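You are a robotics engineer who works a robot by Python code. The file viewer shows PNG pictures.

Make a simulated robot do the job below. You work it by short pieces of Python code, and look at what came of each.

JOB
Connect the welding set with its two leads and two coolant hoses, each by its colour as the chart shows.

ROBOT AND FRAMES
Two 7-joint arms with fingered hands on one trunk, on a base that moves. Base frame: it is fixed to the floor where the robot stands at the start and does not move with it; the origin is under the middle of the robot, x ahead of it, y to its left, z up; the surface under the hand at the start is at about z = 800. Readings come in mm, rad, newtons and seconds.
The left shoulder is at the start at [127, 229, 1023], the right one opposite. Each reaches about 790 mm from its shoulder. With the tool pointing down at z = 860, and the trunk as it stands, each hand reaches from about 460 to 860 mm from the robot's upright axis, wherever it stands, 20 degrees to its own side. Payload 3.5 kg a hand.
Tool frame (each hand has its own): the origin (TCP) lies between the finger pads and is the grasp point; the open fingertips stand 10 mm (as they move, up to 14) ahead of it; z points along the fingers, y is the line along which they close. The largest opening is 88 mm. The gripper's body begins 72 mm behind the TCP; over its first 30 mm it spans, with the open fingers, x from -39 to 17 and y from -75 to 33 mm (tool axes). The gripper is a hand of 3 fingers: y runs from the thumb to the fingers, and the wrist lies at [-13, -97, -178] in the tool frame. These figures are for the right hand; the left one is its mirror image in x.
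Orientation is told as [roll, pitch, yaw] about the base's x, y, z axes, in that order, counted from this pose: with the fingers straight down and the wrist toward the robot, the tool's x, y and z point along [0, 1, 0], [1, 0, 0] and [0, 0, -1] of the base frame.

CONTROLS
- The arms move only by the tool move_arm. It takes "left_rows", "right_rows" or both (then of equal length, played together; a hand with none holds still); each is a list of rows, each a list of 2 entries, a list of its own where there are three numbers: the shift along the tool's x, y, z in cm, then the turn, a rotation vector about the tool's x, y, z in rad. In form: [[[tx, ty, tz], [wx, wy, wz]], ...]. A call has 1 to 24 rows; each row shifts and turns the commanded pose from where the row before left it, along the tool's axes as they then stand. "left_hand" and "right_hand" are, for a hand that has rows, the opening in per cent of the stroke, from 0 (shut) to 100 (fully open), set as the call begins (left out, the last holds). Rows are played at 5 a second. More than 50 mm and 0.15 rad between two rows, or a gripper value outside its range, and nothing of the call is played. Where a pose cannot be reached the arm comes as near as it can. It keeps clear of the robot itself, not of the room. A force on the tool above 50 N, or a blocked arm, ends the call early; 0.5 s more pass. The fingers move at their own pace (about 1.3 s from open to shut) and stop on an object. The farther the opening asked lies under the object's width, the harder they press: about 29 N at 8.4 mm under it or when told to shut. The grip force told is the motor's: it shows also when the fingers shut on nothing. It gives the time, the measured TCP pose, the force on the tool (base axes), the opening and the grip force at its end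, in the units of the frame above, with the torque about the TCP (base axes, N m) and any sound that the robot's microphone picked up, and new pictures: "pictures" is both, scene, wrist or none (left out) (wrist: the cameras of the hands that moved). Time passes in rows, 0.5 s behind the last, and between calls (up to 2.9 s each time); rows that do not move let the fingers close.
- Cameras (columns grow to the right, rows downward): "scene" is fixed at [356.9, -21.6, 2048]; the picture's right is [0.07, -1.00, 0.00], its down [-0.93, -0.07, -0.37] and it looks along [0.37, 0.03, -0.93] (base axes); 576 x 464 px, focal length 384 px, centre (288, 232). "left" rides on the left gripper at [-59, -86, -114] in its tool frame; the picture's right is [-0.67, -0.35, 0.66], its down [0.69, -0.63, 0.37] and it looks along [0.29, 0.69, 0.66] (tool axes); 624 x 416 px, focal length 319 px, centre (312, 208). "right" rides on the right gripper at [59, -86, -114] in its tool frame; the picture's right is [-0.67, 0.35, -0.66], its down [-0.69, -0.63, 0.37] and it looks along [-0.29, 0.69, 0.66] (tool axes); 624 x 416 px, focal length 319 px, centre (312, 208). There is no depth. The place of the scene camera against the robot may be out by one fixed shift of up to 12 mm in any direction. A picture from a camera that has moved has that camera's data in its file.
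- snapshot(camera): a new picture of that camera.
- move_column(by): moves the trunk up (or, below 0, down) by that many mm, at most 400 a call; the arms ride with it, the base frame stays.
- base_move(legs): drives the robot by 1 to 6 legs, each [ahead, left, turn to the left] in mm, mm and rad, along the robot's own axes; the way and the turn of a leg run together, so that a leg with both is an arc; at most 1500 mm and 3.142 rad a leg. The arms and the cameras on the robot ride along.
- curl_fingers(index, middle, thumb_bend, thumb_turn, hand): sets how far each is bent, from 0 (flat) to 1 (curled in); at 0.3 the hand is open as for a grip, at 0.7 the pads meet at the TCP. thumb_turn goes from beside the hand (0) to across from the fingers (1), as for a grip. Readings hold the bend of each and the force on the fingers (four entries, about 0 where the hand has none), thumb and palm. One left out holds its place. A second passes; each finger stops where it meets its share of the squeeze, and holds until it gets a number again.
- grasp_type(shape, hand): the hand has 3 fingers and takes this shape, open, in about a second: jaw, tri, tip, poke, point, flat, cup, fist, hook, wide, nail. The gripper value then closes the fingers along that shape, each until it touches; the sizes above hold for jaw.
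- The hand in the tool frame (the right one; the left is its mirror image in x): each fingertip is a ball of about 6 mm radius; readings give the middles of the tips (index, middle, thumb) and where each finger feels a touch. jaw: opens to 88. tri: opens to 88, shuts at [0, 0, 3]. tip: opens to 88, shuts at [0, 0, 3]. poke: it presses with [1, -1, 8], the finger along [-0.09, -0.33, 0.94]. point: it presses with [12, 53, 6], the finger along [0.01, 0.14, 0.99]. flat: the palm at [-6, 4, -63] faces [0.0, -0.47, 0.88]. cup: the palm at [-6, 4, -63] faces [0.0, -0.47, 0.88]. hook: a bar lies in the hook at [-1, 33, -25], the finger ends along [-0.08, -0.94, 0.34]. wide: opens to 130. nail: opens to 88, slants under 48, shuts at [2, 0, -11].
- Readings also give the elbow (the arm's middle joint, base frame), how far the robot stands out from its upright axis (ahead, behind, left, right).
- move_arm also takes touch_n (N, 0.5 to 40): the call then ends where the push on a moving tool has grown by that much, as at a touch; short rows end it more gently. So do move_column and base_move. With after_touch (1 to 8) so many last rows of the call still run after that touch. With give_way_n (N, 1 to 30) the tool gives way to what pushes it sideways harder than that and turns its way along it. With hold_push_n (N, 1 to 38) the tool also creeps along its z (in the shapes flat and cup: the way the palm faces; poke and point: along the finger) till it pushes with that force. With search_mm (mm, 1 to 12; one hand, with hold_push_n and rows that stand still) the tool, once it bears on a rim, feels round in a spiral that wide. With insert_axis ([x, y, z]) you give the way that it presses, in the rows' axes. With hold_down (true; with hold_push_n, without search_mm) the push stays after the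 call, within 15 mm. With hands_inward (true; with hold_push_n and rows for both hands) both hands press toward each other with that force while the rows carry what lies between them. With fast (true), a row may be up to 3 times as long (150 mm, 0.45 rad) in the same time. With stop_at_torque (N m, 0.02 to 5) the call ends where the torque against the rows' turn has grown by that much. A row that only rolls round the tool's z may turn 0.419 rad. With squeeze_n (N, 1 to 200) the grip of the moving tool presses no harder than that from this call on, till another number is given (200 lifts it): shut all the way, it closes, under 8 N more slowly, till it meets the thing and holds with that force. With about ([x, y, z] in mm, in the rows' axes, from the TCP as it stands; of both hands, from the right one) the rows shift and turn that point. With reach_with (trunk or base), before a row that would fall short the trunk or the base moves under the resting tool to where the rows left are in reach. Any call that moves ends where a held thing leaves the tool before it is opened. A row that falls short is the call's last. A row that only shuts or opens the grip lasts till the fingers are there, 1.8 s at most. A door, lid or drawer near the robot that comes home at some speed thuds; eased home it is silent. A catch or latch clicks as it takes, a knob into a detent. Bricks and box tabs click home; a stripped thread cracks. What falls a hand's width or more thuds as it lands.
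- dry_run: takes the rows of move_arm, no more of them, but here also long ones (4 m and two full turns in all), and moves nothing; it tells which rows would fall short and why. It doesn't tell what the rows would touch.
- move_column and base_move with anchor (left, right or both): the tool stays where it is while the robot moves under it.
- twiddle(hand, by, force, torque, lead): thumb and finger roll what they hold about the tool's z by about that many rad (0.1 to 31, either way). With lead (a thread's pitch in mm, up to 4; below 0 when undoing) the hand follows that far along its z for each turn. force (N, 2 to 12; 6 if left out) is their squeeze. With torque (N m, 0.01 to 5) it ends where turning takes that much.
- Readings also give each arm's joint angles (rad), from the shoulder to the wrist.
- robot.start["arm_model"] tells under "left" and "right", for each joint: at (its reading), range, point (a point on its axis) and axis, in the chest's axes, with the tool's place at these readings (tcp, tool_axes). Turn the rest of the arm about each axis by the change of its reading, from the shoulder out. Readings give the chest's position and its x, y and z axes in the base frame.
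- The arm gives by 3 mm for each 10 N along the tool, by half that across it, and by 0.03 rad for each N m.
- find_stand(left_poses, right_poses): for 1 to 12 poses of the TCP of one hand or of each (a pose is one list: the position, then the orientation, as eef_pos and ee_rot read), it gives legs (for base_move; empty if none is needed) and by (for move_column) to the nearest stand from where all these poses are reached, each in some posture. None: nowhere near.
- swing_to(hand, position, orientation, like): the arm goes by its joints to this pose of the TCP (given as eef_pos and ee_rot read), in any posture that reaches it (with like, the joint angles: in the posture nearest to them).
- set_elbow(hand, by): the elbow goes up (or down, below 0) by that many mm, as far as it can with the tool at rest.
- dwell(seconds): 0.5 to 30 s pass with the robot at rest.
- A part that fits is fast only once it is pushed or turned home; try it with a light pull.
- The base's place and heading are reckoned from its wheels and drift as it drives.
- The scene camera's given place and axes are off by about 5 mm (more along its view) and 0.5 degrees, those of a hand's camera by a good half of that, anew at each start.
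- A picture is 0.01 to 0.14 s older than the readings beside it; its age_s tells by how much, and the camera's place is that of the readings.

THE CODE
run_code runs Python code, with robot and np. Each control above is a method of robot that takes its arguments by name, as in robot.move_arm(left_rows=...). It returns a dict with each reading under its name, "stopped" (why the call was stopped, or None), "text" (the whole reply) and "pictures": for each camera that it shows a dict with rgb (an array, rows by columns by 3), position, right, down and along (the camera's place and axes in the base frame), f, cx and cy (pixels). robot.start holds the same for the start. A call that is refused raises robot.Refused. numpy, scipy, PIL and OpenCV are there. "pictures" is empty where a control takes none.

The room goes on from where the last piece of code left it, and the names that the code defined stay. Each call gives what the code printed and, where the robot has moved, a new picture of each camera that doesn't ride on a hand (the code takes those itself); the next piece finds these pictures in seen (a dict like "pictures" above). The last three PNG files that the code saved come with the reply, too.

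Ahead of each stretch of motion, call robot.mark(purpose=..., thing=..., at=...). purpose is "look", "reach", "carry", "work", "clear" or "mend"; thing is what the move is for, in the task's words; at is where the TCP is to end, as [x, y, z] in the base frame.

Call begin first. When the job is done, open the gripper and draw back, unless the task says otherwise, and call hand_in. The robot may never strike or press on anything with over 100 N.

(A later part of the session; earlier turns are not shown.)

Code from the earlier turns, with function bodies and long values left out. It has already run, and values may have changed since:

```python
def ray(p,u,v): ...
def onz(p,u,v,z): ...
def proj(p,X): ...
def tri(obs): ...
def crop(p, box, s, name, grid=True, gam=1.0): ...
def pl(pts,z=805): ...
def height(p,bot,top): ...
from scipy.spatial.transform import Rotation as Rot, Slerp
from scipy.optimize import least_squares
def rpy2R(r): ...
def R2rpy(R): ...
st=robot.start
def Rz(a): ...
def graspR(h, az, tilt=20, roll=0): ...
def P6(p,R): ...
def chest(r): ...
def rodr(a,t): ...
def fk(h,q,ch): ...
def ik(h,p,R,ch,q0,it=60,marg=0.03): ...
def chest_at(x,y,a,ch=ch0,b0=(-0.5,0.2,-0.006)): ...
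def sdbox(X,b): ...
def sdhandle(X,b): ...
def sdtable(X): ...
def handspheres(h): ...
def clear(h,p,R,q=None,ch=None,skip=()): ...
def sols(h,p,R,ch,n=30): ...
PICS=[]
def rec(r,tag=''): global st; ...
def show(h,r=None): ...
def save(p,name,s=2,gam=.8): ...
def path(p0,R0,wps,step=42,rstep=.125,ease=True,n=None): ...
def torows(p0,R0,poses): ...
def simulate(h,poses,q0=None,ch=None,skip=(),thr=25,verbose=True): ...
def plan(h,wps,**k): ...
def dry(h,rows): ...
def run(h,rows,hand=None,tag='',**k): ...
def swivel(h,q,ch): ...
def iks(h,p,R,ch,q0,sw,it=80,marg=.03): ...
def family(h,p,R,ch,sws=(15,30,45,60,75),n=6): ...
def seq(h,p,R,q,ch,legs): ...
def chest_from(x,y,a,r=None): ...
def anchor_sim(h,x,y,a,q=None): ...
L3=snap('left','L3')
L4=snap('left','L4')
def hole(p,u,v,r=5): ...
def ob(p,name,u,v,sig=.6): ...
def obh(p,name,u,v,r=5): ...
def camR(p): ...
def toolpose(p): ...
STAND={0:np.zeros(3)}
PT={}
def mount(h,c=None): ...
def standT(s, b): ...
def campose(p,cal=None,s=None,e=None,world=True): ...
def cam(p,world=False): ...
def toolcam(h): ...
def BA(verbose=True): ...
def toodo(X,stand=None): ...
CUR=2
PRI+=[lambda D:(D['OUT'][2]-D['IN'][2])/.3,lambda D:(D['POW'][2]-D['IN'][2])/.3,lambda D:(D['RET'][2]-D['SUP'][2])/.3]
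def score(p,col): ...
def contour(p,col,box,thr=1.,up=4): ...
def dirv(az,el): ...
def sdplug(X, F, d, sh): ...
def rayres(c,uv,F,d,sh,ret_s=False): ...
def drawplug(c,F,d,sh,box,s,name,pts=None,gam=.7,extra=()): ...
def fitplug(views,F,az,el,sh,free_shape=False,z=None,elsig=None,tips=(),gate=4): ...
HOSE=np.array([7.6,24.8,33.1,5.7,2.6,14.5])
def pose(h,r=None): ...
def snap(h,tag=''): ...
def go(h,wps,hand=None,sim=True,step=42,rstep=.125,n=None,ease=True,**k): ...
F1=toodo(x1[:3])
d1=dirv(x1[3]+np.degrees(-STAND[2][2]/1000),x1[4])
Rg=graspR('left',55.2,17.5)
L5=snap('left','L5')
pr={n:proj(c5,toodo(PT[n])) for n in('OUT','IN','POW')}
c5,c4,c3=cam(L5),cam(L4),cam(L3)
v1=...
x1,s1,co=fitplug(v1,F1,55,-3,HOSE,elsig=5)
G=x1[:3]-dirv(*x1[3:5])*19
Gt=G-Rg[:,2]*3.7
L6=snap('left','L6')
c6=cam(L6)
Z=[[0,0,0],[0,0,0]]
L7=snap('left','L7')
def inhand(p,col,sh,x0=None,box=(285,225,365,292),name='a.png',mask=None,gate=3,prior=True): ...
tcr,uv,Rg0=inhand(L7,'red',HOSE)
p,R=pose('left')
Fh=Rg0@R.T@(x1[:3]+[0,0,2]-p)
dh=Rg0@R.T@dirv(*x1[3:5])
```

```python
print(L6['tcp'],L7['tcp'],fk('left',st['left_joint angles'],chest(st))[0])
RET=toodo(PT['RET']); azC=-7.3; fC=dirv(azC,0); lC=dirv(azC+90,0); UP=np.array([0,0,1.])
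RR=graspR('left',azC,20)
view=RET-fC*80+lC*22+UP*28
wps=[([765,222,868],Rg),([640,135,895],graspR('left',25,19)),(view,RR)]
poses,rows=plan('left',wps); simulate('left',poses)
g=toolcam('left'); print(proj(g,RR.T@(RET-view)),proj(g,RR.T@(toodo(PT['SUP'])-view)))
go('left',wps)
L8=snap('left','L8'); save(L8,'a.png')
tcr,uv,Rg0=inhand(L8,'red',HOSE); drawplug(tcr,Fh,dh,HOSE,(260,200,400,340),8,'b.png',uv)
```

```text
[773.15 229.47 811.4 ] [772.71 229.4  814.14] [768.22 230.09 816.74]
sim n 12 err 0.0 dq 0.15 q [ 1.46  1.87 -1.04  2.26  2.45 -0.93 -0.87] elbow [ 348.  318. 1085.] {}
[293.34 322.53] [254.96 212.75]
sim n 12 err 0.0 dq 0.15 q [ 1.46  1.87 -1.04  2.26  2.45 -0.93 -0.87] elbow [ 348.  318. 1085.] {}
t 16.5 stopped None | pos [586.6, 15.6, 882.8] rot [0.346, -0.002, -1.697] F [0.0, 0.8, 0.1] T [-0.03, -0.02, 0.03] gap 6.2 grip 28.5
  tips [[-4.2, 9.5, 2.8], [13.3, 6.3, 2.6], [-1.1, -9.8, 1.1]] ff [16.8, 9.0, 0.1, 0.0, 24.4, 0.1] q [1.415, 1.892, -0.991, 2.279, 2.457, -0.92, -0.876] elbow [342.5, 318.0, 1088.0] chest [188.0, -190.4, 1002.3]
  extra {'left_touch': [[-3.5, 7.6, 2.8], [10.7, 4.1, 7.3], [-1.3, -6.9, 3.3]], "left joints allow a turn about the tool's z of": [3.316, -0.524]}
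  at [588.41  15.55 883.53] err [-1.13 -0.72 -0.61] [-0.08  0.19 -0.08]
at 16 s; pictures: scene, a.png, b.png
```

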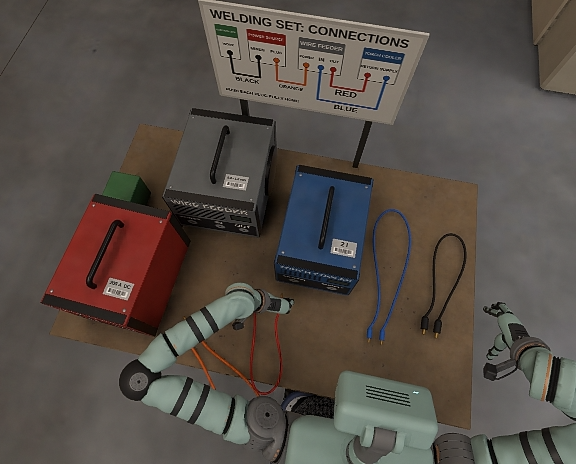

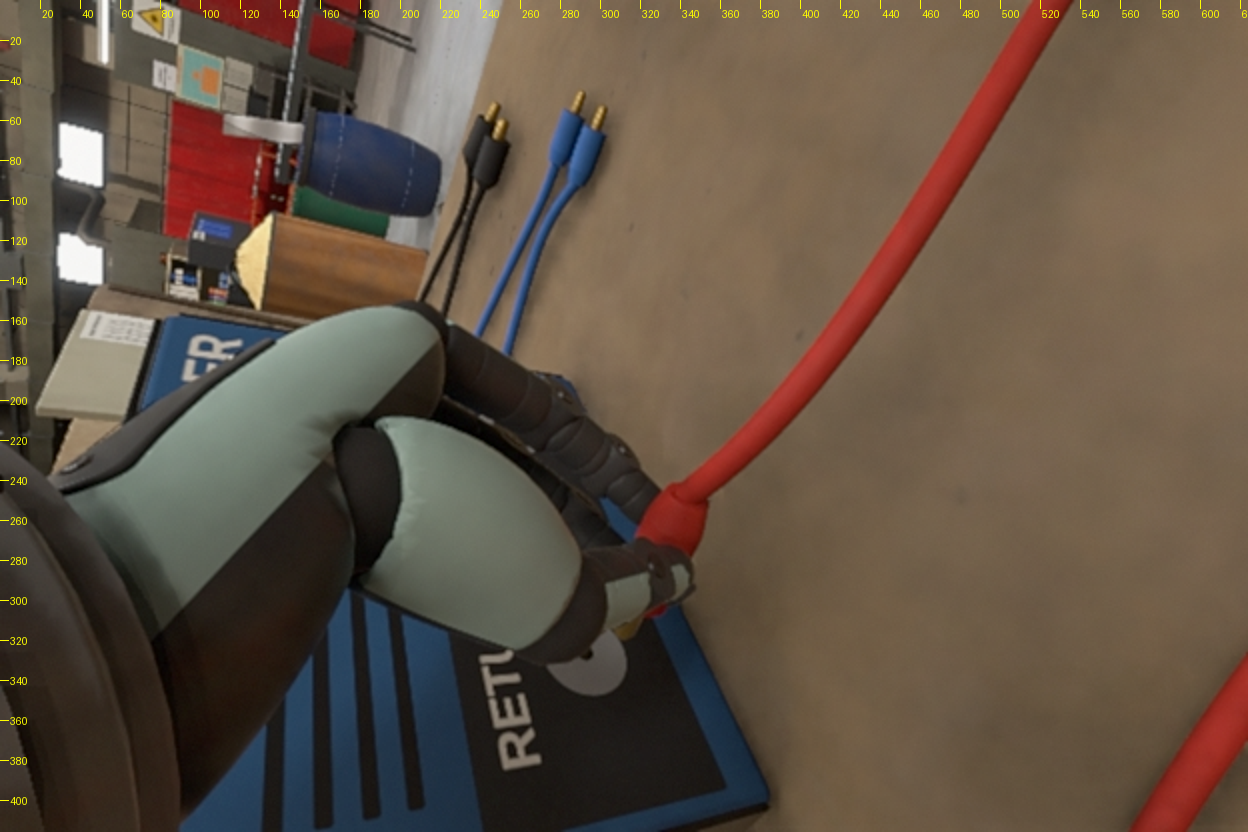

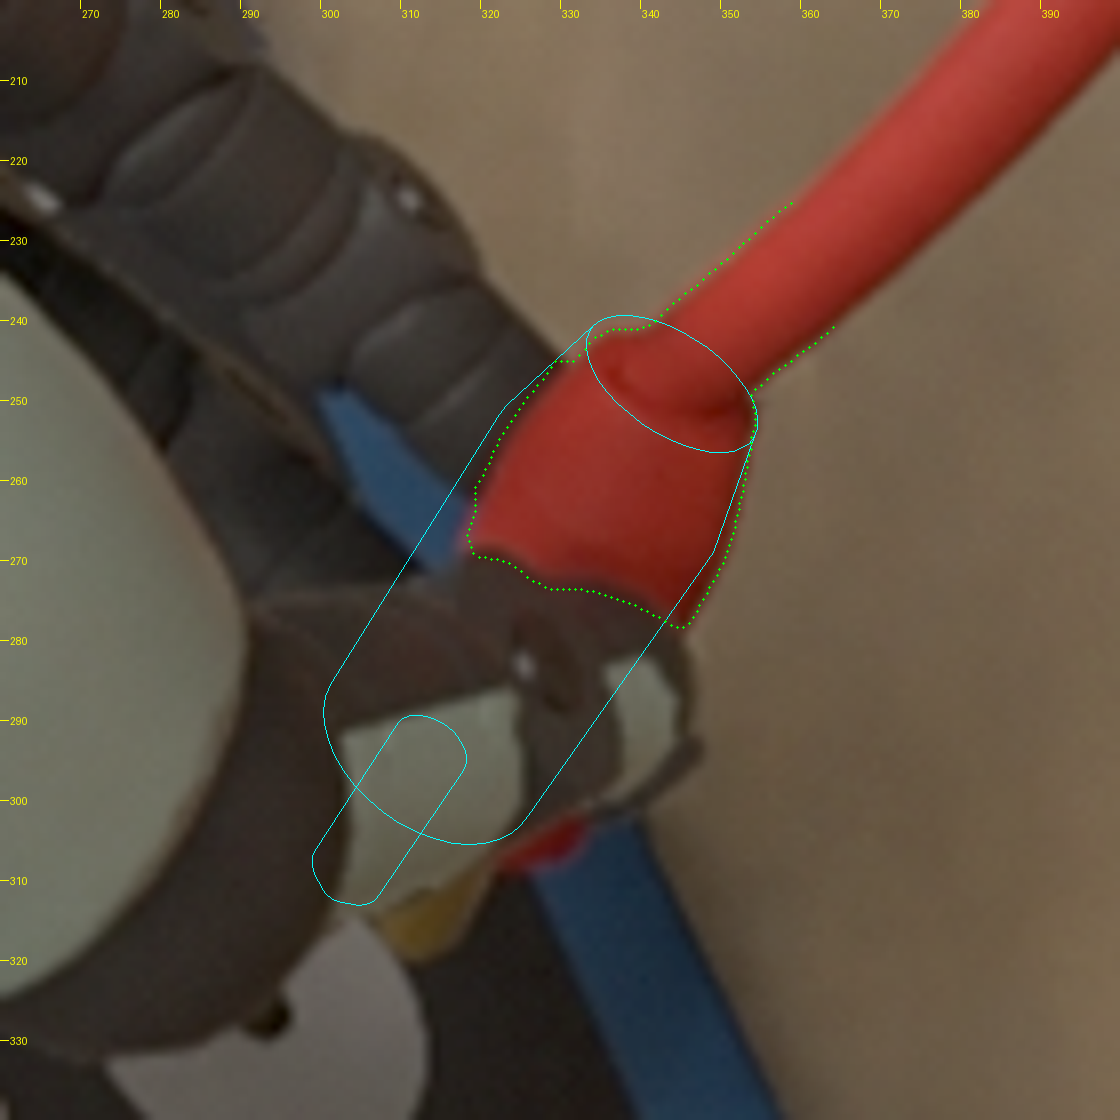

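```python
S8=seen['scene']
crop(S8,(130,230,330,440),6,'a.png',gam=.7)
m=lambda uv:((uv[:,1]<267)&(uv[:,1]>246))|((uv[:,0]>346)&(uv[:,1]>250)&(uv[:,1]<277))|((uv[:,1]>304)&(uv[:,0]>324))
uv=contour(L8,'red',(285,225,365,315)); uv=uv[m(uv)&~((uv[:,1]>300)&(uv[:,1]<304+(333-uv[:,0])*.45))]
HOSE=np.array([7.5,24.8,33.1,5.7,2.6,14.5])
def fit_hand(tcr,uv,sh,x0,tip=None,tail=None,y0=(-0.7,1.),azsig=4):
    def f(x):
        d=dirv(x[3],x[4]); r=[rayres(tcr,uv,x[:3],d,sh)/.7/np.sqrt(max(len(uv),10)/10)]
        if tip is not None: r.append((proj(tcr,x[:3]+d*(sh[5]-sh[4]))-tip)/.7)
        if tail is not None: r.append((proj(tcr,x[:3]-d*sh[2])-tail)/.8)
        c=x[:3]-d*x[0]/d[0]; r.append([(c[1]-y0[0])/y0[1],x[3]/azsig])
        return np.concatenate(r)
    r=least_squares(f,x0,loss='soft_l1',jac='3-point'); J=r.jac
    print('in hand F',r.x[:3],'az,el',r.x[3:],'sd',np.sqrt(np.diag(np.linalg.inv(J.T@J))),'cost',round(r.cost,1)); return r.x
for azs in (1,4,20): xh=fit_hand(tcr,uv,HOSE,[19,0,-8,0,-8],tip=(312.7,314.7),tail=(344,246.5),azsig=azs)
xh=fit_hand(tcr,uv,HOSE,[19,0,-8,0,-8],tip=(312.7,314.7),tail=(344,246.5),azsig=4)
drawplug(tcr,xh[:3],dirv(*xh[3:]),HOSE,(280,225,380,340),10,'b.png',uv)
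print([Rg0@np.array(t) for t in st['left_touch']],[Rg0@np.array(t) for t in st['left_fingertips']])
print(proj(cam(L8),RET),hole(L8,293,327,4))
```

```text
in hand F [18.92  3.09 -8.62] az,el [ 7.41 -2.26] sd [1.16 0.86 1.   1.27 1.12] cost 11.7
in hand F [19.4   2.84 -9.01] az,el [ 8.45 -1.54] sd [0.91 0.68 0.8  1.1  1.01] cost 5.9
in hand F [19.48  2.8  -9.08] az,el [ 8.7  -1.37] sd [0.88 0.66 0.78 1.12 1.01] cost 4.6
in hand F [19.4   2.84 -9.01] az,el [ 8.45 -1.54] sd [0.91 0.68 0.8  1.1  1.01] cost 5.9
[array([-2.33, -7.6 , -3.83]), array([12.55, -4.1 , -3.2 ]), array([-0.09,  6.9 , -3.55])] [array([-2.99, -9.5 , -4.07]), array([13.39, -6.3 ,  2.11]), array([-0.66,  9.8 , -1.41])]
[292.14 324.9 ] (293.51543624161076, 327.0541387024609)
at 16 s; pictures: a.png, b.png
```

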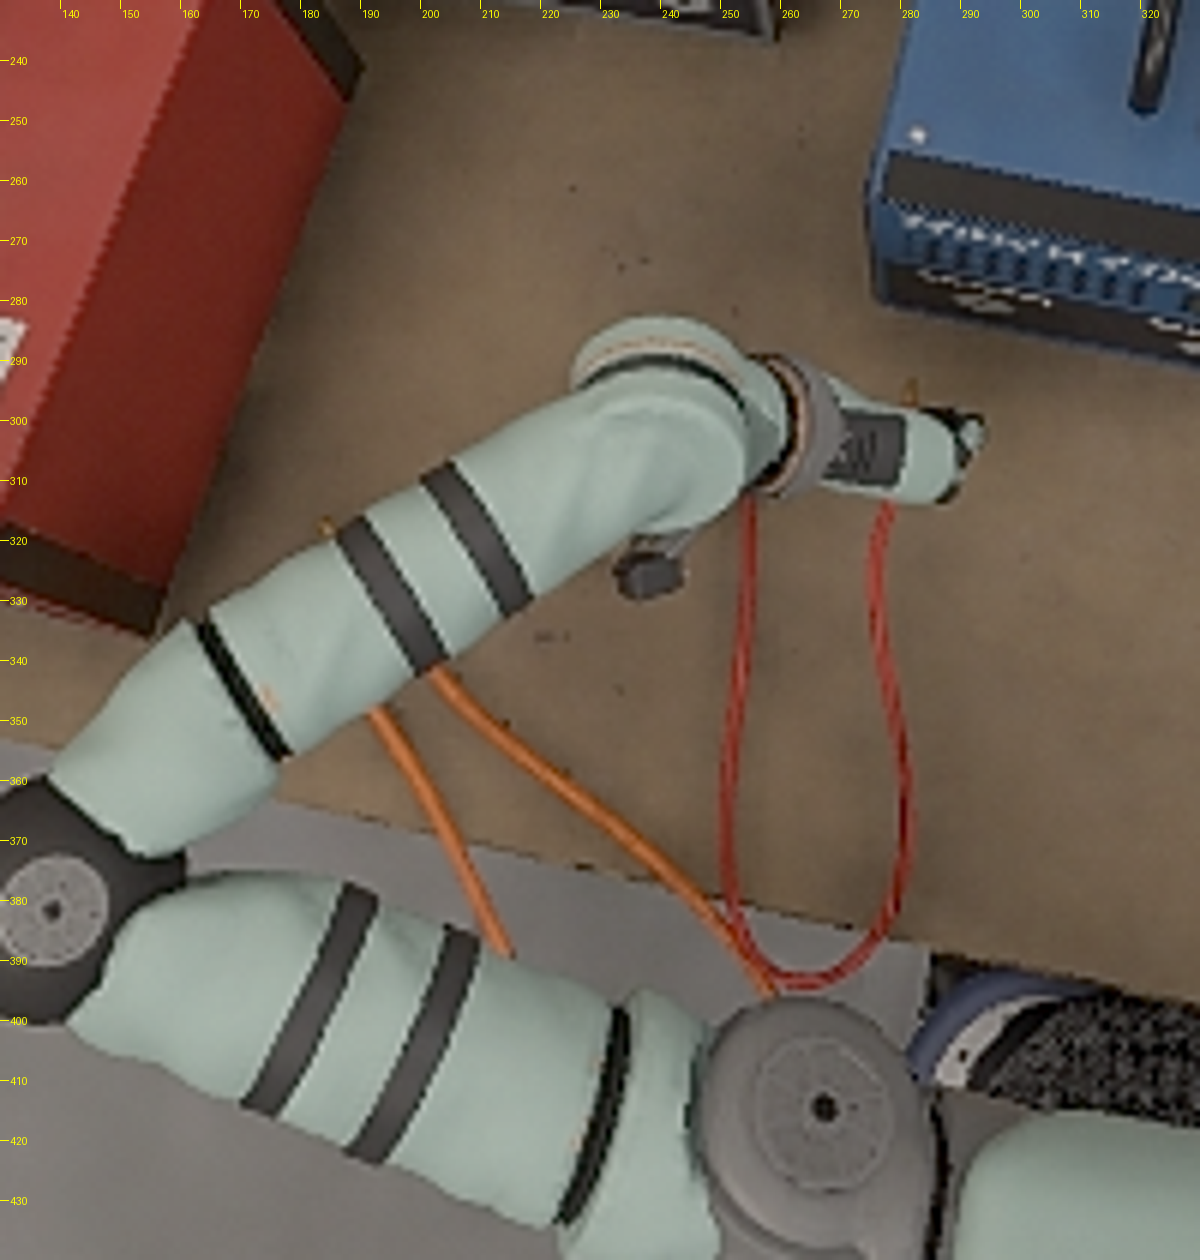

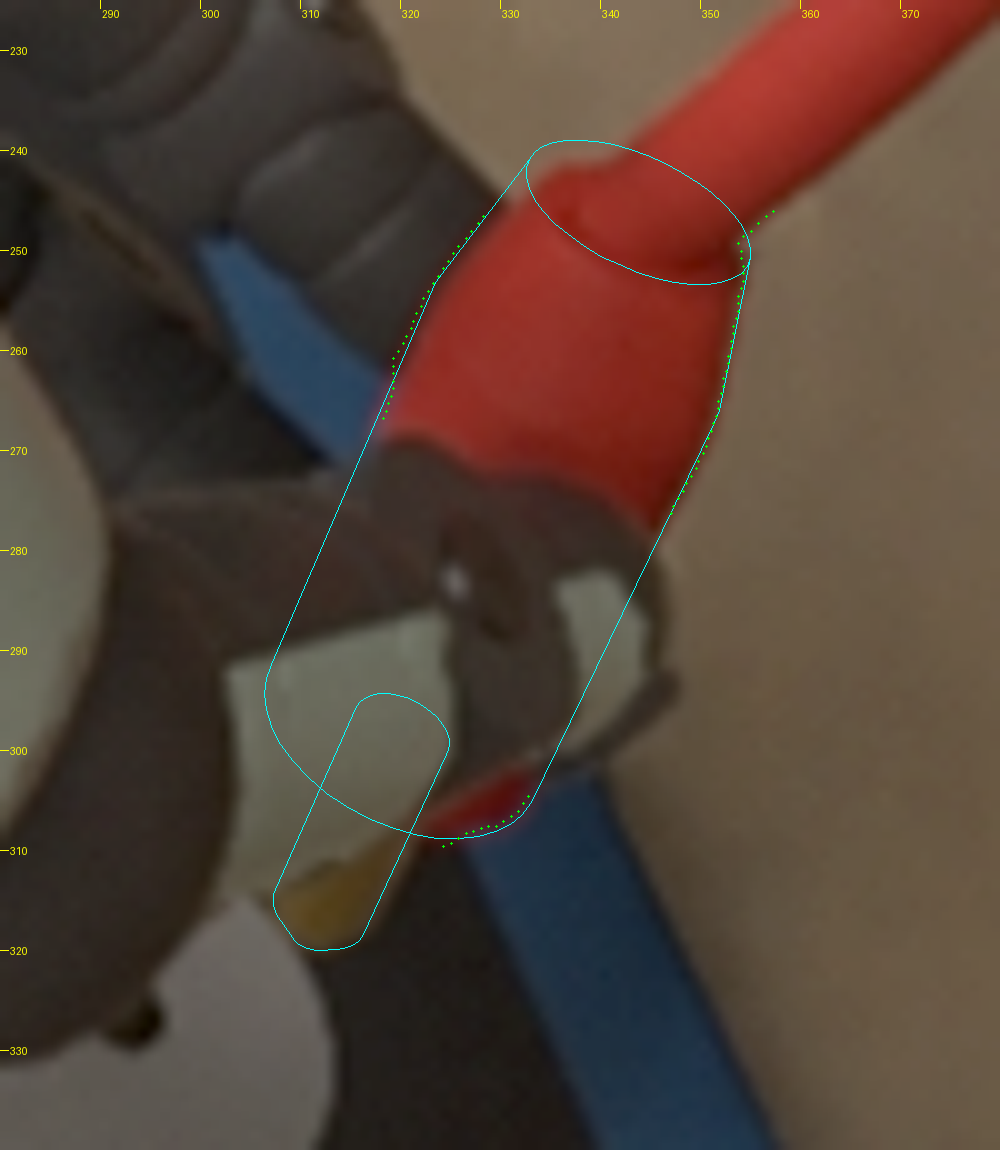

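```python
ob(L8,'RET',293.3,326.7,.6)
PRI.append(lambda D:((D['r1tail'][2]+D['r1tip'][2])/2-806.9)/.7)
BA(); RET=toodo(PT['RET']); print('RET',RET)
cs=cam(dict(S8,h='scene',stand=0),True)
print('pin by scene+hand',toodo(tri([(cs,281.8,294.3),(cam(L8,True),312.7,314.7)])[0]))
tcr,_,Rg0=inhand(L8,'red',HOSE); xh=fit_hand(tcr,uv,HOSE,xh,tip=(312.7,314.7),tail=(344,246.5),azsig=4)
Ft,dt=Rg0.T@xh[:3],Rg0.T@dirv(*xh[3:]); print('pin by hand',L8['tcp']+L8['R']@(Ft+dt*12))
def align(Rn,dt,f):
    a=Rn@dt; v=np.cross(a,f); return Rot.from_rotvec(v/np.linalg.norm(v)*np.arcsin(min(1,np.linalg.norm(v)))).as_matrix()@Rn
def at_socket(sock,f,Rn,Ft,dt,gap):
    # tool pose with the plug's front face 'gap' mm before the socket
    R=align(Rn,dt,f); return sock-f*gap-R@Ft,R
pp,Rp=at_socket(RET,fC,RR,Ft,dt,25); print(pp,R2rpy(Rp), clear('left',*at_socket(RET,fC,RR,Ft,dt,0)))
go('left',[(pp,Rp)],step=16,rstep=.05)
L9=snap('left','L9'); save(L9,'a.png')
tcr,uv9,Rg0=inhand(L9,'red',HOSE); drawplug(tcr,xh[:3],dirv(*xh[3:]),HOSE,(270,225,380,350),9,'b.png',extra=[Rg0@L9['R'].T@(RET-L9['tcp'])])
```

```text
cost 9.8 rms 0.19 CAL {'left': array([-1.27, -0.41,  0.83,  2.6 ,  0.05, -0.06]), 'right': array([-2.07,  0.6 , -0.82, -3.52,  2.49, -1.22]), 'scene': array([  2.28,   2.07, -16.18,  -1.35,   0.57,  -1.23])} STAND {0: array([0., 0., 0.]), 1: array([-0.77,  0.45, -1.2 ]), 2: array([-1.17, -0.18, -1.9 ])}
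big []
RET [667.03 -15.29 855.13]
pin by scene+hand [615.42  18.79 877.29]
in hand F [19.46  2.68 -8.93] az,el [ 8.31 -1.65] sd [0.89 0.67 0.78 1.08 0.99] cost 5.7
pin by hand [620.02  15.89 874.14]
[622.52  -9.4  863.5 ] [ 0.38  0.   -1.84] {'fing': (12, 'blue'), 'thumb': (16, 'blue'), 'palm': (16, 'blue'), 'flange': (14, 'blue'), 'cam': (84, 'blue'), 'wrist': (29, 'blue')}
sim n 5 err 0.0 dq 0.05 q [ 1.42  1.67 -1.01  2.12  2.41 -1.   -0.97] elbow [ 399.  306. 1053.] {}
t 18.0 stopped stopped in row 5 (left hand): the held thing left the tool; the commanded pose is now the measured one | pos [618.3, -8.2, 862.8] rot [0.371, 0.002, -1.832] F [-1.4, -0.5, 0.0] T [-0.01, 0.01, 0.02] gap 0.0 grip 21.1
  tips [[-4.8, 3.9, 4.1], [9.7, 2.8, 3.8], [1.5, 0.7, 1.0]] ff [0.0, 0.1, 0.0, 0.1, 0.0, 0.0] q [1.436, 1.695, -1.037, 2.147, 2.412, -0.981, -0.96] elbow [392.1, 306.0, 1061.2] chest [186.6, -190.5, 1003.3]
  extra {"left joints allow a turn about the tool's z of": [3.491, -0.524], 'stopped in row 5 (left hand)': 'the held thing left the tool; the commanded pose is now the measured one'}
  at [618.52  -8.9  863.24] err [-4.    0.51 -0.26] [0.14 0.19 0.51]
Traceback (most recent call last):
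  File "code24", line 17, in <module>
    tcr,uv9,Rg0=inhand(L9,'red',HOSE); drawplug(tcr,xh[:3],dirv(*xh[3:]),HOSE,(270,225,380,350),9,'b.png',extra=[Rg0@L9['R'].T@(RET-L9['tcp'])])
                ~~~~~~^^^^^^^^^^^^^^^
  File "code21", line 10, in inhand
    uv=contour(p,col,box)
  File "code18", line 9, in contour
    c=np.vstack(cs).astype(float); m=(c[:,0]>0)&(c[:,1]>0)&(c[:,0]<sc.shape[1]-1)&(c[:,1]<sc.shape[0]-1)
      ~~~~~~~~~^^^^
ValueError: need at least one array to concatenate
at 18 s; pictures: scene, a.png
```

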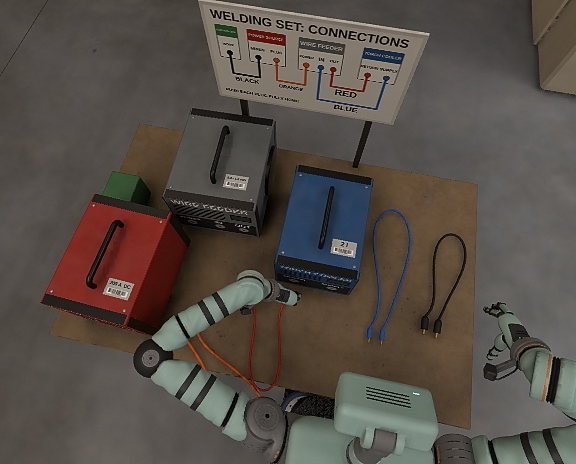

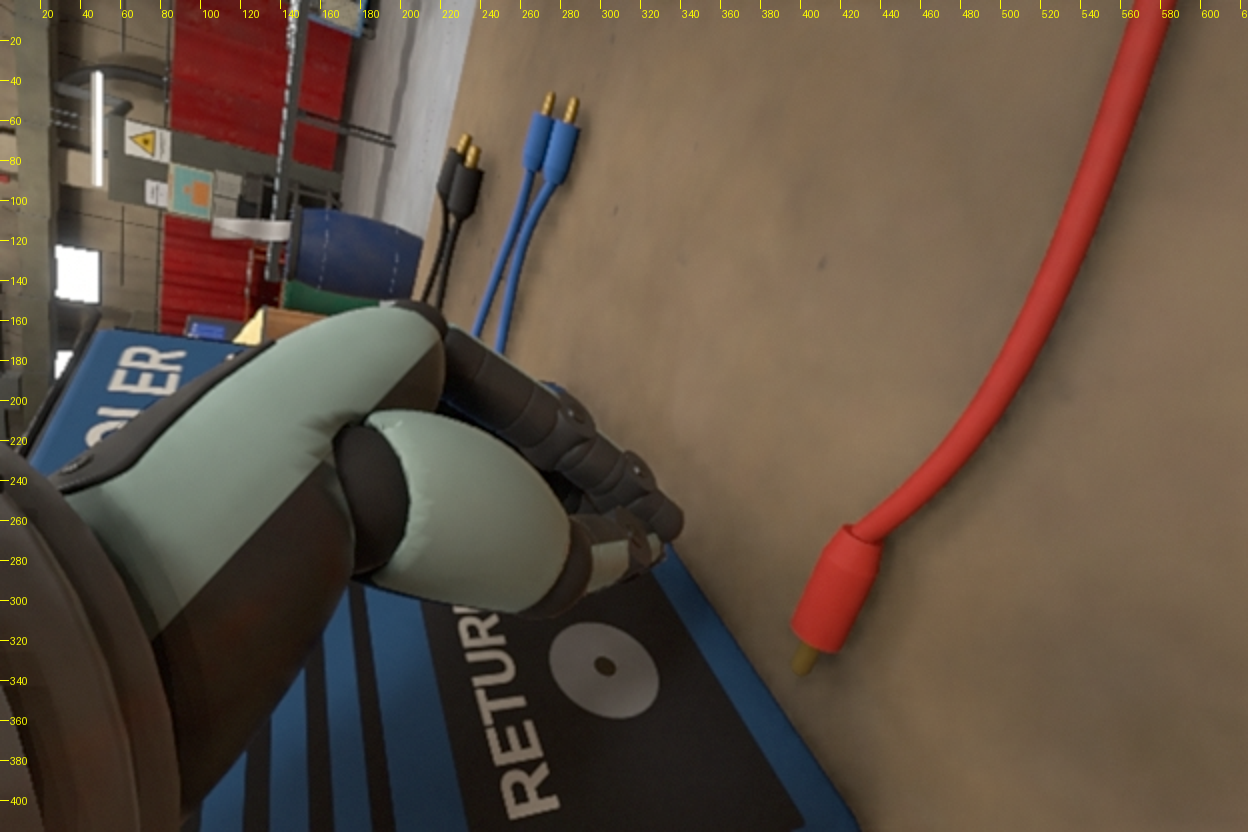

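```python
print(obh(L9,'RET',302.5,333,10))
BA(); RET=toodo(PT['RET']); print('RET',RET)
c9=cam(L9)
uv=contour(L9,'red',(385,250,455,335))
F0=onz(c9,408,318,807); T0=onz(c9,432,268,807); az0=np.degrees(np.arctan2(*(F0-T0)[[1,0]])); print(F0,az0)
x1,s1,co=fitplug([(c9,uv)],F0,az0,0,HOSE,z=(807,.5),elsig=3,tips=[(c9,401.5,331.5)]); print(x1,co)
drawplug(c9,x1[:3],dirv(*x1[3:5]),HOSE,(370,240,470,350),9,'a.png',s1[0])
crop(seen['scene'],(130,230,330,440),6,'b.png',gam=.7)
```

```text
(302.62, 333.3)
cost 11.4 rms 0.19 CAL {'left': array([-1.42, -0.89,  0.47,  2.77,  0.11,  0.56]), 'right': array([-2.  ,  0.54, -0.95, -4.03,  2.33, -1.69]), 'scene': array([  2.02,   1.97, -15.45,  -1.5 ,   0.61,  -0.85])} STAND {0: array([0., 0., 0.]), 1: array([-0.65,  0.34, -1.2 ]), 2: array([-0.63, -0.59, -1.46])}
big []
RET [666.24 -15.26 855.05]
[641.47   7.58 807.  ] -0.7712337754004358
[641.57   6.45 805.64  -4.76  -6.45] 2.432517084263414
at 18 s; pictures: a.png, b.png
```

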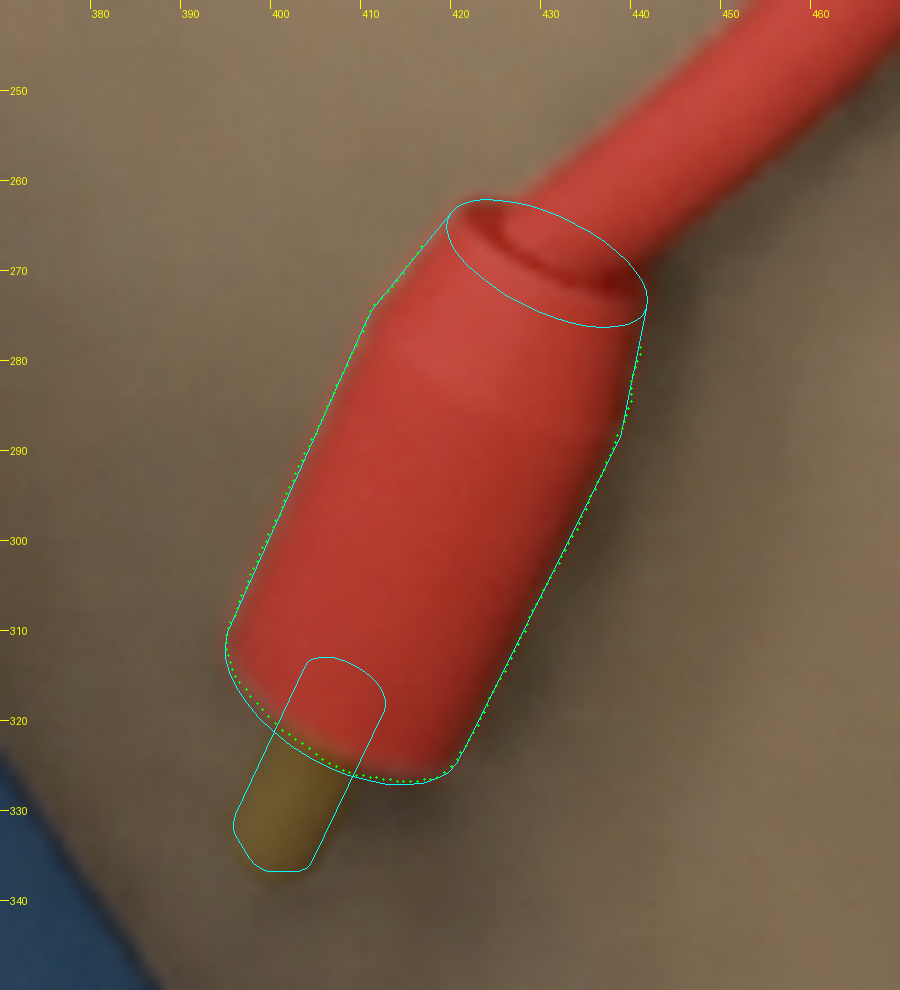

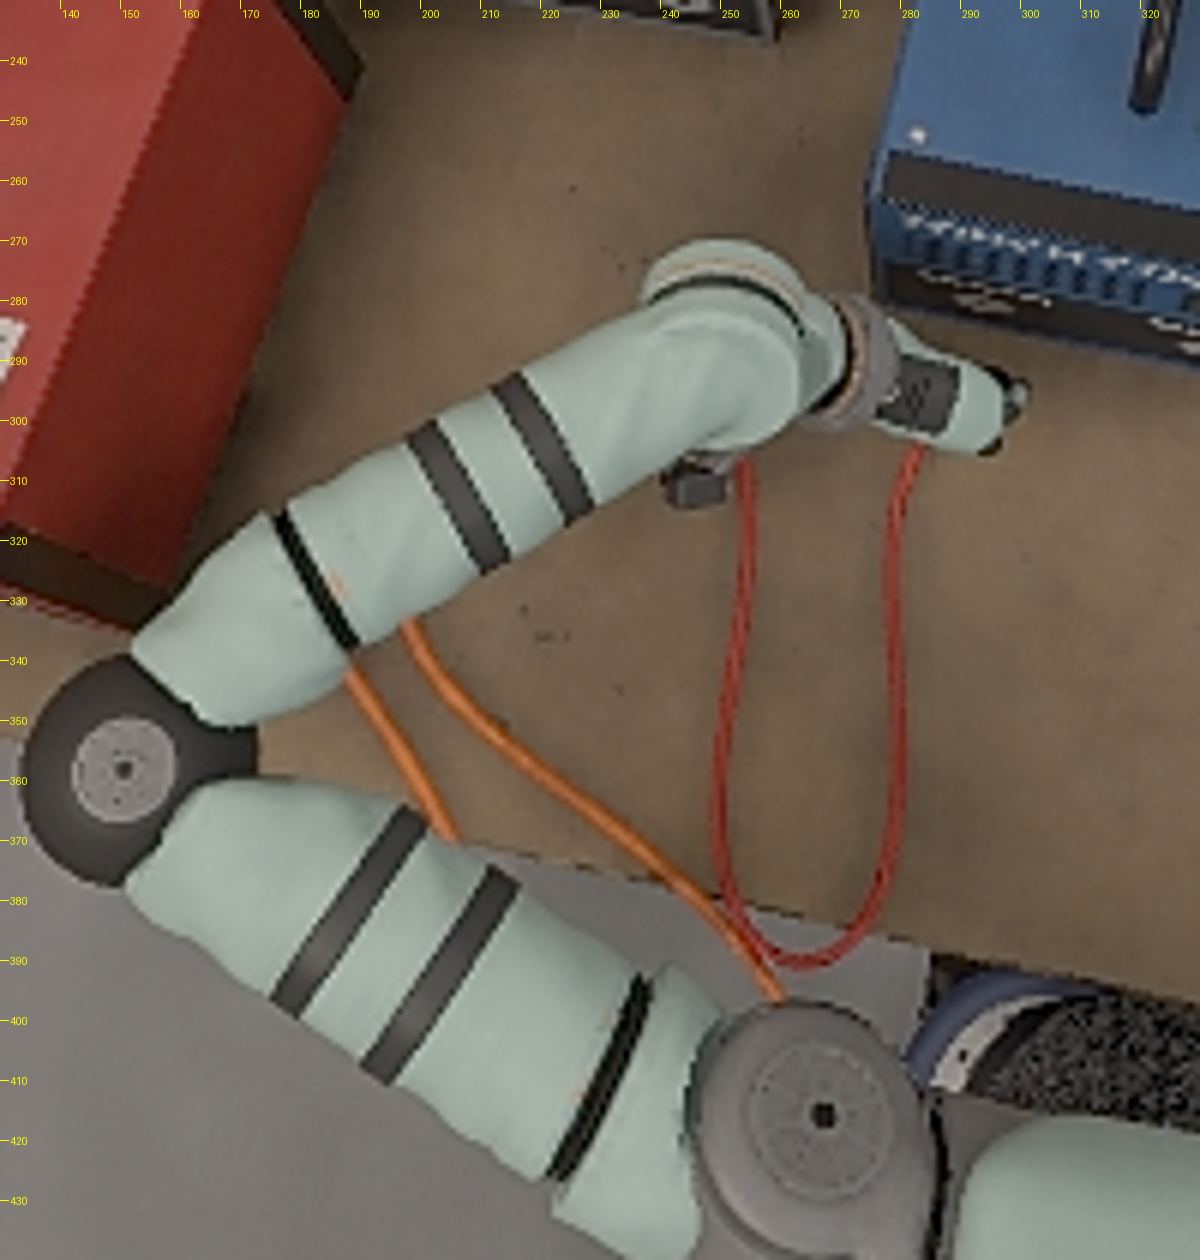

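```python
x1,s1,co=fitplug([(c9,uv)],F0,az0,0,HOSE,z=(808,.5),elsig=3,tips=[(c9,401.5,331.5)]); print(x1,co)
TZ=799.7
def grasp_pose(h,F,az,el,back=19,rel=20,roll=6,tilt=None):
    tilt=rel+el if tilt is None else tilt
    R=graspR(h,az,tilt,-roll if h=='left' else roll)
    G=F-dirv(az,el)*back
    sg=1 if h=='left' else -1
    tips=np.array([[-4.8*sg,17.5,3.6],[8.7*sg,17.5,4.],[0,-18.5,1.9]])@R.T
    p=G-R[:,2]*3.5; p[2]=TZ+6.2-tips[:,2].min()
    return p,R
pg,Rg=grasp_pose('left',x1[:3],x1[3],x1[4],tilt=15); print(pg)
robot.mark(purpose='mend',thing='red coolant hose plug, gripped anew',at=pg.round().tolist())
go('left',[(pg+[0,0,24],Rg),(pg+[0,0,1.0],Rg)],hand=29,step=14,rstep=.05)
L10=snap('left','L10'); c10=cam(L10)
drawplug(c10,x1[:3],dirv(*x1[3:5]),HOSE,(260,200,400,340),8,'a.png',extra=[L10['tcp']])
```

```text
[640.98   6.99 806.45  -4.98  -6.82] 2.5099326413201055
[621.31   9.06 809.66]
sim n 8 err 0.0 dq 0.04 q [ 1.3   1.69 -1.1   2.09  2.43 -0.81 -1.03] elbow [ 389.  312. 1044.] {}
t 20.2 stopped None | pos [621.2, 10.6, 812.0] rot [0.259, -0.105, -1.659] F [-0.1, 0.7, 5.9] T [0.13, -0.02, 0.0] gap 25.0 grip 0.1
  tips [[-5.4, 19.1, 3.1], [9.0, 18.9, 3.0], [0.6, -20.1, 2.1]] ff [0.0, 0.0, 0.0, 0.0, 5.8, 0.1] q [1.278, 1.698, -1.079, 2.094, 2.445, -0.817, -1.031] elbow [384.8, 312.6, 1047.8] chest [187.9, -190.9, 1003.9]
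  extra {'left_touch': [None, None, [-0.4, -23.5, 10.2]], "left joints allow a turn about the tool's z of": [3.84, -0.349]}
  at [622.82   9.93 813.25] err [1.51 0.87 2.59] [-0.1   0.21 -0.02]
at 20 s; pictures: scene, a.png
```

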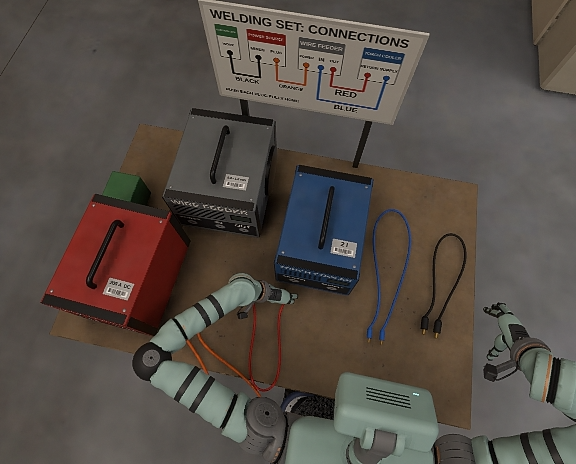

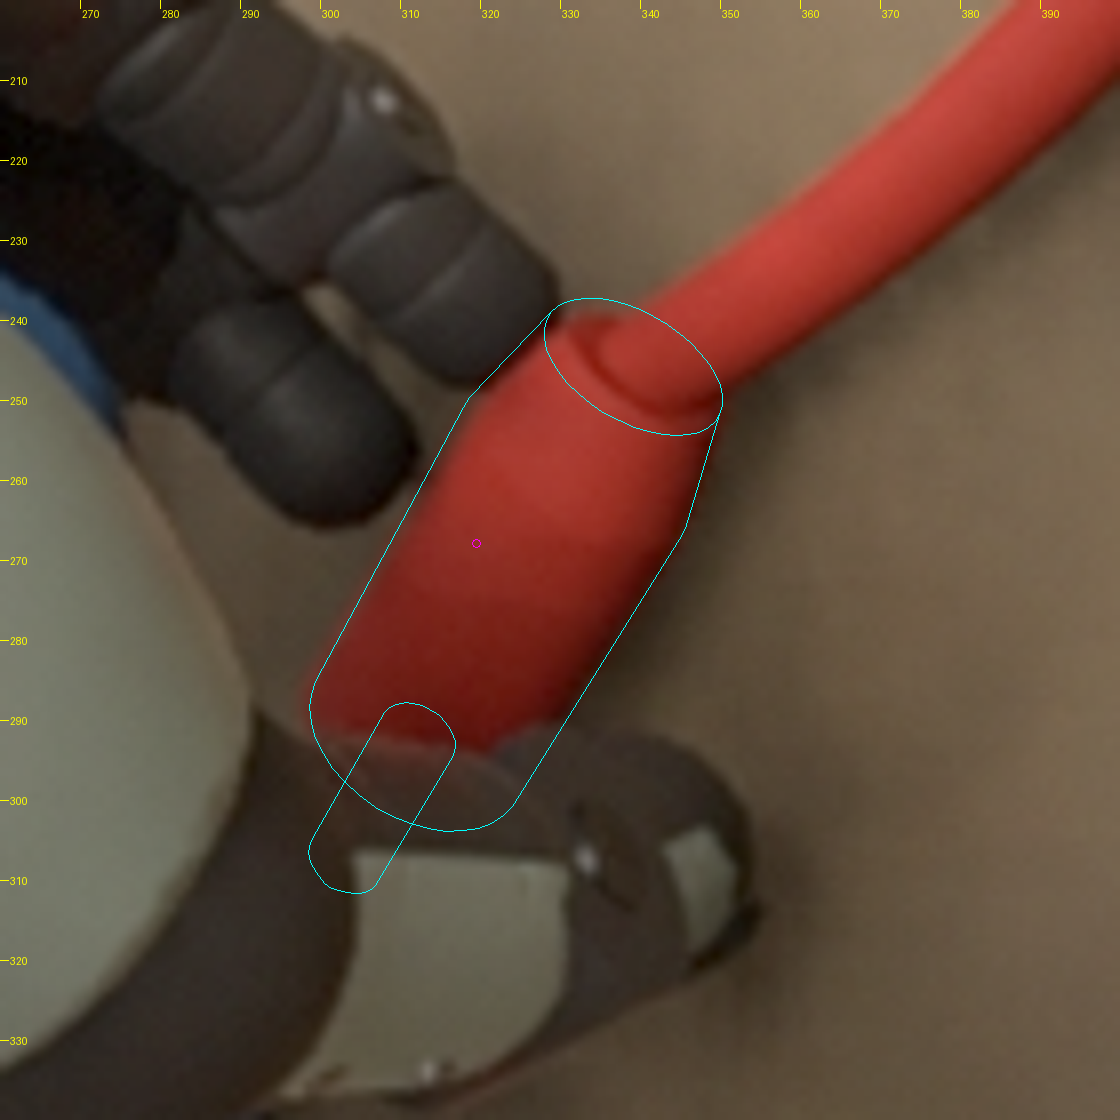

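```python
p,R=pose('left')
Rg=graspR('left',-5,12.5,-2)
thumb=np.array([-.4,-23.5,10.2]); idx=np.array([-7.7,19.3,9.9])
print((Rg@thumb)[2],(Rg@idx)[2],(R@thumb)[2])
pg=np.array([620.6,8.6,p[2]+(R@thumb)[2]-(Rg@thumb)[2]-.3]); print(p,pg)
go('left',[(pg,Rg)],n=2,sim=False)
run('left',[Z,Z,Z],hand=0,squeeze_n=10,hold_push_n=6)
L11=snap('left','L11'); tcr,uv,Rg0=inhand(L11,'red',HOSE)
print(L11['tcp'],[Rg0@np.array(t) for t in st['left_touch'] if t],[Rg0@np.array(t) for t in st['left_fingertips']])
p,R=pose('left'); Fh=Rg0@R.T@(x1[:3]-p); dh=Rg0@R.T@dirv(*x1[3:5]); print(Fh,dh)
drawplug(tcr,Fh,dh,HOSE,(260,200,400,340),8,'a.png',uv)
```

```text
-10.858814272922611 -10.651452114709311 -12.41088136580546
[622.82   9.93 813.25] [620.6   8.6 811.4]
t 21.0 stopped None | pos [620.4, 8.3, 811.4] rot [0.221, -0.033, -1.655] F [0.7, -0.1, 6.5] T [0.11, -0.03, -0.02] gap 23.9 grip 0.0
  tips [[-5.4, 19.1, 3.1], [9.0, 18.9, 3.0], [1.1, -19.3, 2.7]] ff [0.0, 0.0, 0.1, 0.0, 5.6, 0.1] q [1.342, 1.669, -1.103, 2.098, 2.356, -0.901, -0.867] elbow [394.9, 307.6, 1048.2] chest [186.8, -190.2, 1003.0]
  extra {'left_touch': [None, None, [-2.1, -22.3, 9.8]], "left joints allow a turn about the tool's z of": [3.84, -0.524]}
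  at [620.57   9.6  811.86] err [-0.03  1.    0.46] [ 0.14 -0.2   0.22]
t 22.2 stopped None | pos [619.2, 7.4, 810.9] rot [0.22, -0.038, -1.653] F [-0.9, -1.0, 5.1] T [-0.08, 0.03, 0.0] gap 9.4 grip 9.8
  tips [[-4.6, 11.0, 4.2], [8.9, 10.4, 3.8], [0.0, -12.0, 2.3]] ff [11.6, 2.6, 0.1, 0.0, 9.2, 0.0] q [1.34, 1.669, -1.101, 2.096, 2.361, -0.897, -0.873] elbow [396.1, 306.7, 1045.2] chest [186.6, -190.3, 1003.0]
  extra {'left_mean force': [-0.74, -1.48, 6.33], 'left_touch': [[-5.6, 9.0, 6.2], [8.4, 6.1, 4.2], [0.2, -8.4, 3.1]], 'right_mean force': [0.25, 0.27, -0.02], "left joints allow a turn about the tool's z of": [3.84, -0.524]}
[619.16   6.27 812.33] [array([-3.14, -9.  , -7.74]), array([ 9.33, -6.1 , -1.07]), array([ 1.25,  8.4 , -2.84])] [array([ -2.89, -11.  ,  -5.52]), array([  9.66, -10.4 ,  -0.53]), array([ 0.79, 12.  , -2.16])]
[22.24  2.77 -2.95] [1.   0.   0.01]
at 22 s; pictures: scene, a.png
```

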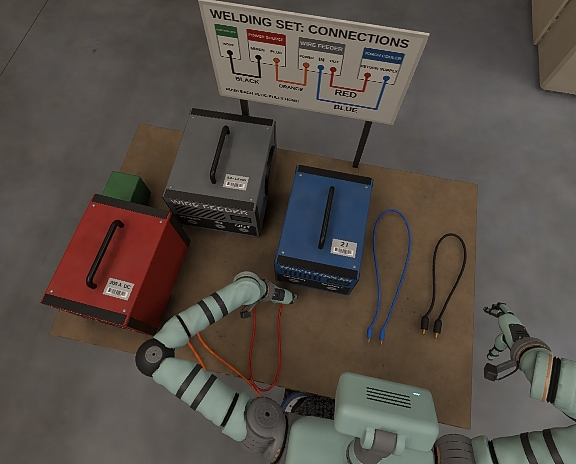

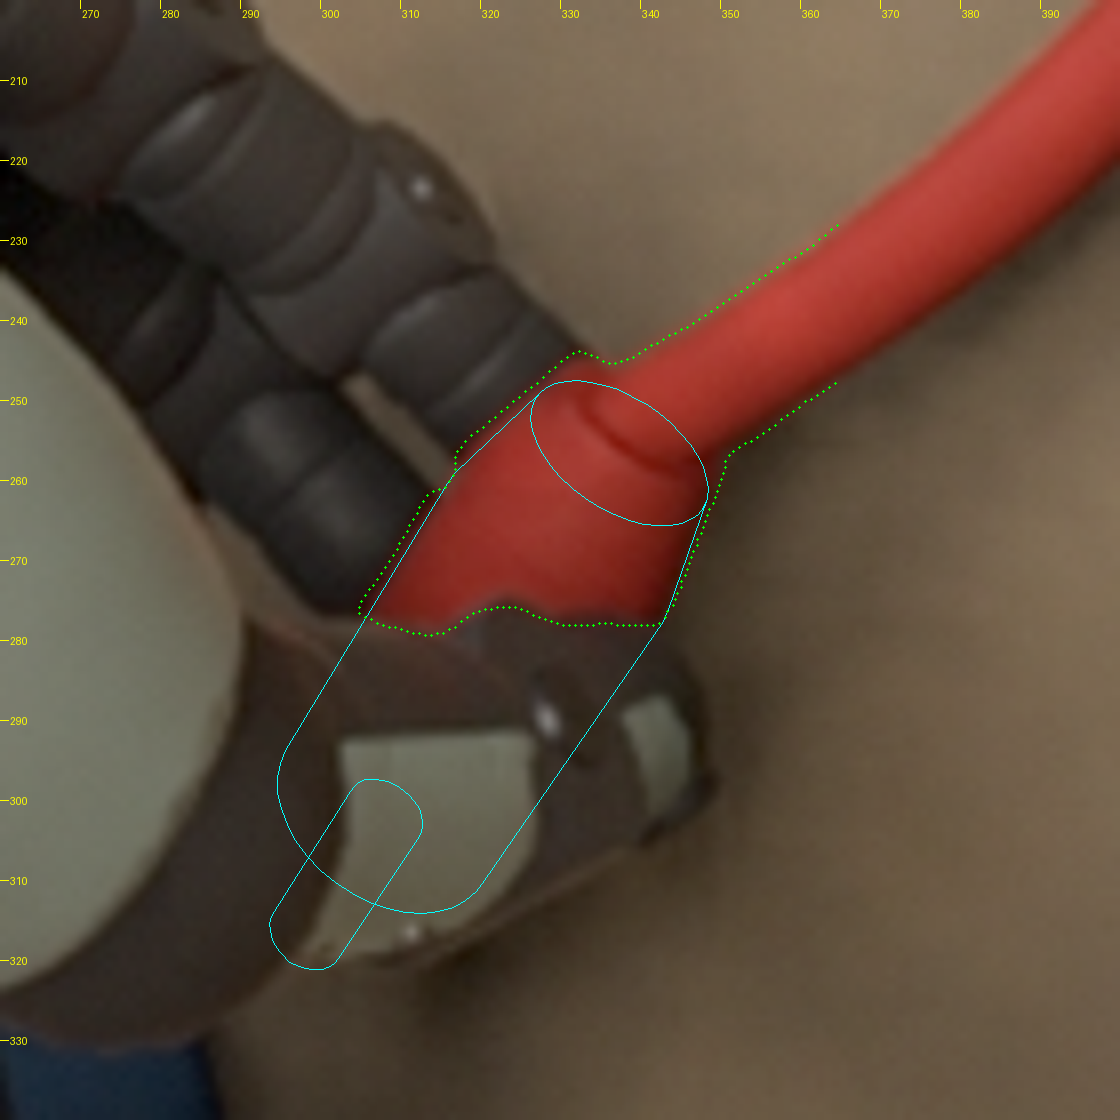

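```python
def pose(h,r=None):
    p=robot.snapshot(camera=h)['pictures'][h]; p['h']=h; t,R=toolpose(p)
    t2,R2=np.array(st[h+'_eef_pos']),rpy2R(st[h+'_ee_rot'])
    return (t+t2)/2,Rot.from_matrix(np.array([R,R2])).mean().as_matrix()
def touches(h):
    R0=graspR(h,0,20); T=st.get(h+'_touch',[None]*3)
    print('  touch(plug frame)',[None if t is None else (R0@np.array(t)).round(1).tolist() for t in T],'tips',[(R0@np.array(t)).round(1).tolist() for t in st[h+'_fingertips']])
Ft,dt=Rg0.T@np.array([20.5,.5,-3.3]),Rg0.T@dirv(0,0)
pp,Rp=at_socket(RET,fC,RR,Ft,dt,25); p,R=pose('left')
robot.mark(purpose='carry',thing='red coolant hose plug to the cooler RETURN socket',at=at_socket(RET,fC,RR,Ft,dt,0)[0].round().tolist())
go('left',[(p+[0,-1,16],R),(pp,Rp)],step=14,rstep=.05); touches('left')
L12=snap('left','L12'); tcr,uv,Rg0=inhand(L12,'red',HOSE)
drawplug(tcr,Rg0@Ft,Rg0@dt,HOSE,(260,220,380,350),9,'a.png',uv,extra=[Rg0@L12['R'].T@(RET-L12['tcp'])])
```

```text
sim n 6 err 0.0 dq 0.04 q [ 1.44  1.68 -1.06  2.17  2.27 -0.92 -0.77] elbow [ 395.  307. 1058.] {}
t 23.4 stopped stopped in row 4 (left hand): the held thing left the tool; the commanded pose is now the measured one | pos [620.1, 4.7, 835.7] rot [0.242, -0.023, -1.67] F [0.2, 0.5, -0.7] T [0.02, -0.01, -0.01] gap 0.2 grip 3.9
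  tips [[-5.5, 4.2, 3.9], [9.6, 4.3, 3.4], [-0.4, -5.8, 2.9]] ff [0.1, 0.0, 0.0, 0.1, 0.0, 0.0] q [1.384, 1.684, -1.065, 2.114, 2.377, -0.955, -0.819] elbow [391.6, 307.9, 1055.3] chest [187.4, -190.1, 1004.3]
  extra {"left joints allow a turn about the tool's z of": [3.84, -0.524], 'stopped in row 4 (left hand)': 'the held thing left the tool; the commanded pose is now the measured one'}
  at [620.81   4.83 835.67] err [ -0.24  14.81 -22.67] [-0.62  6.29  1.55]
  touch(plug frame) [None, None, None] tips [[-3.8, -4.2, -5.5], [10.2, -4.3, 0.1], [0.6, 5.8, -2.9]]
at 23 s; pictures: scene, a.png
```

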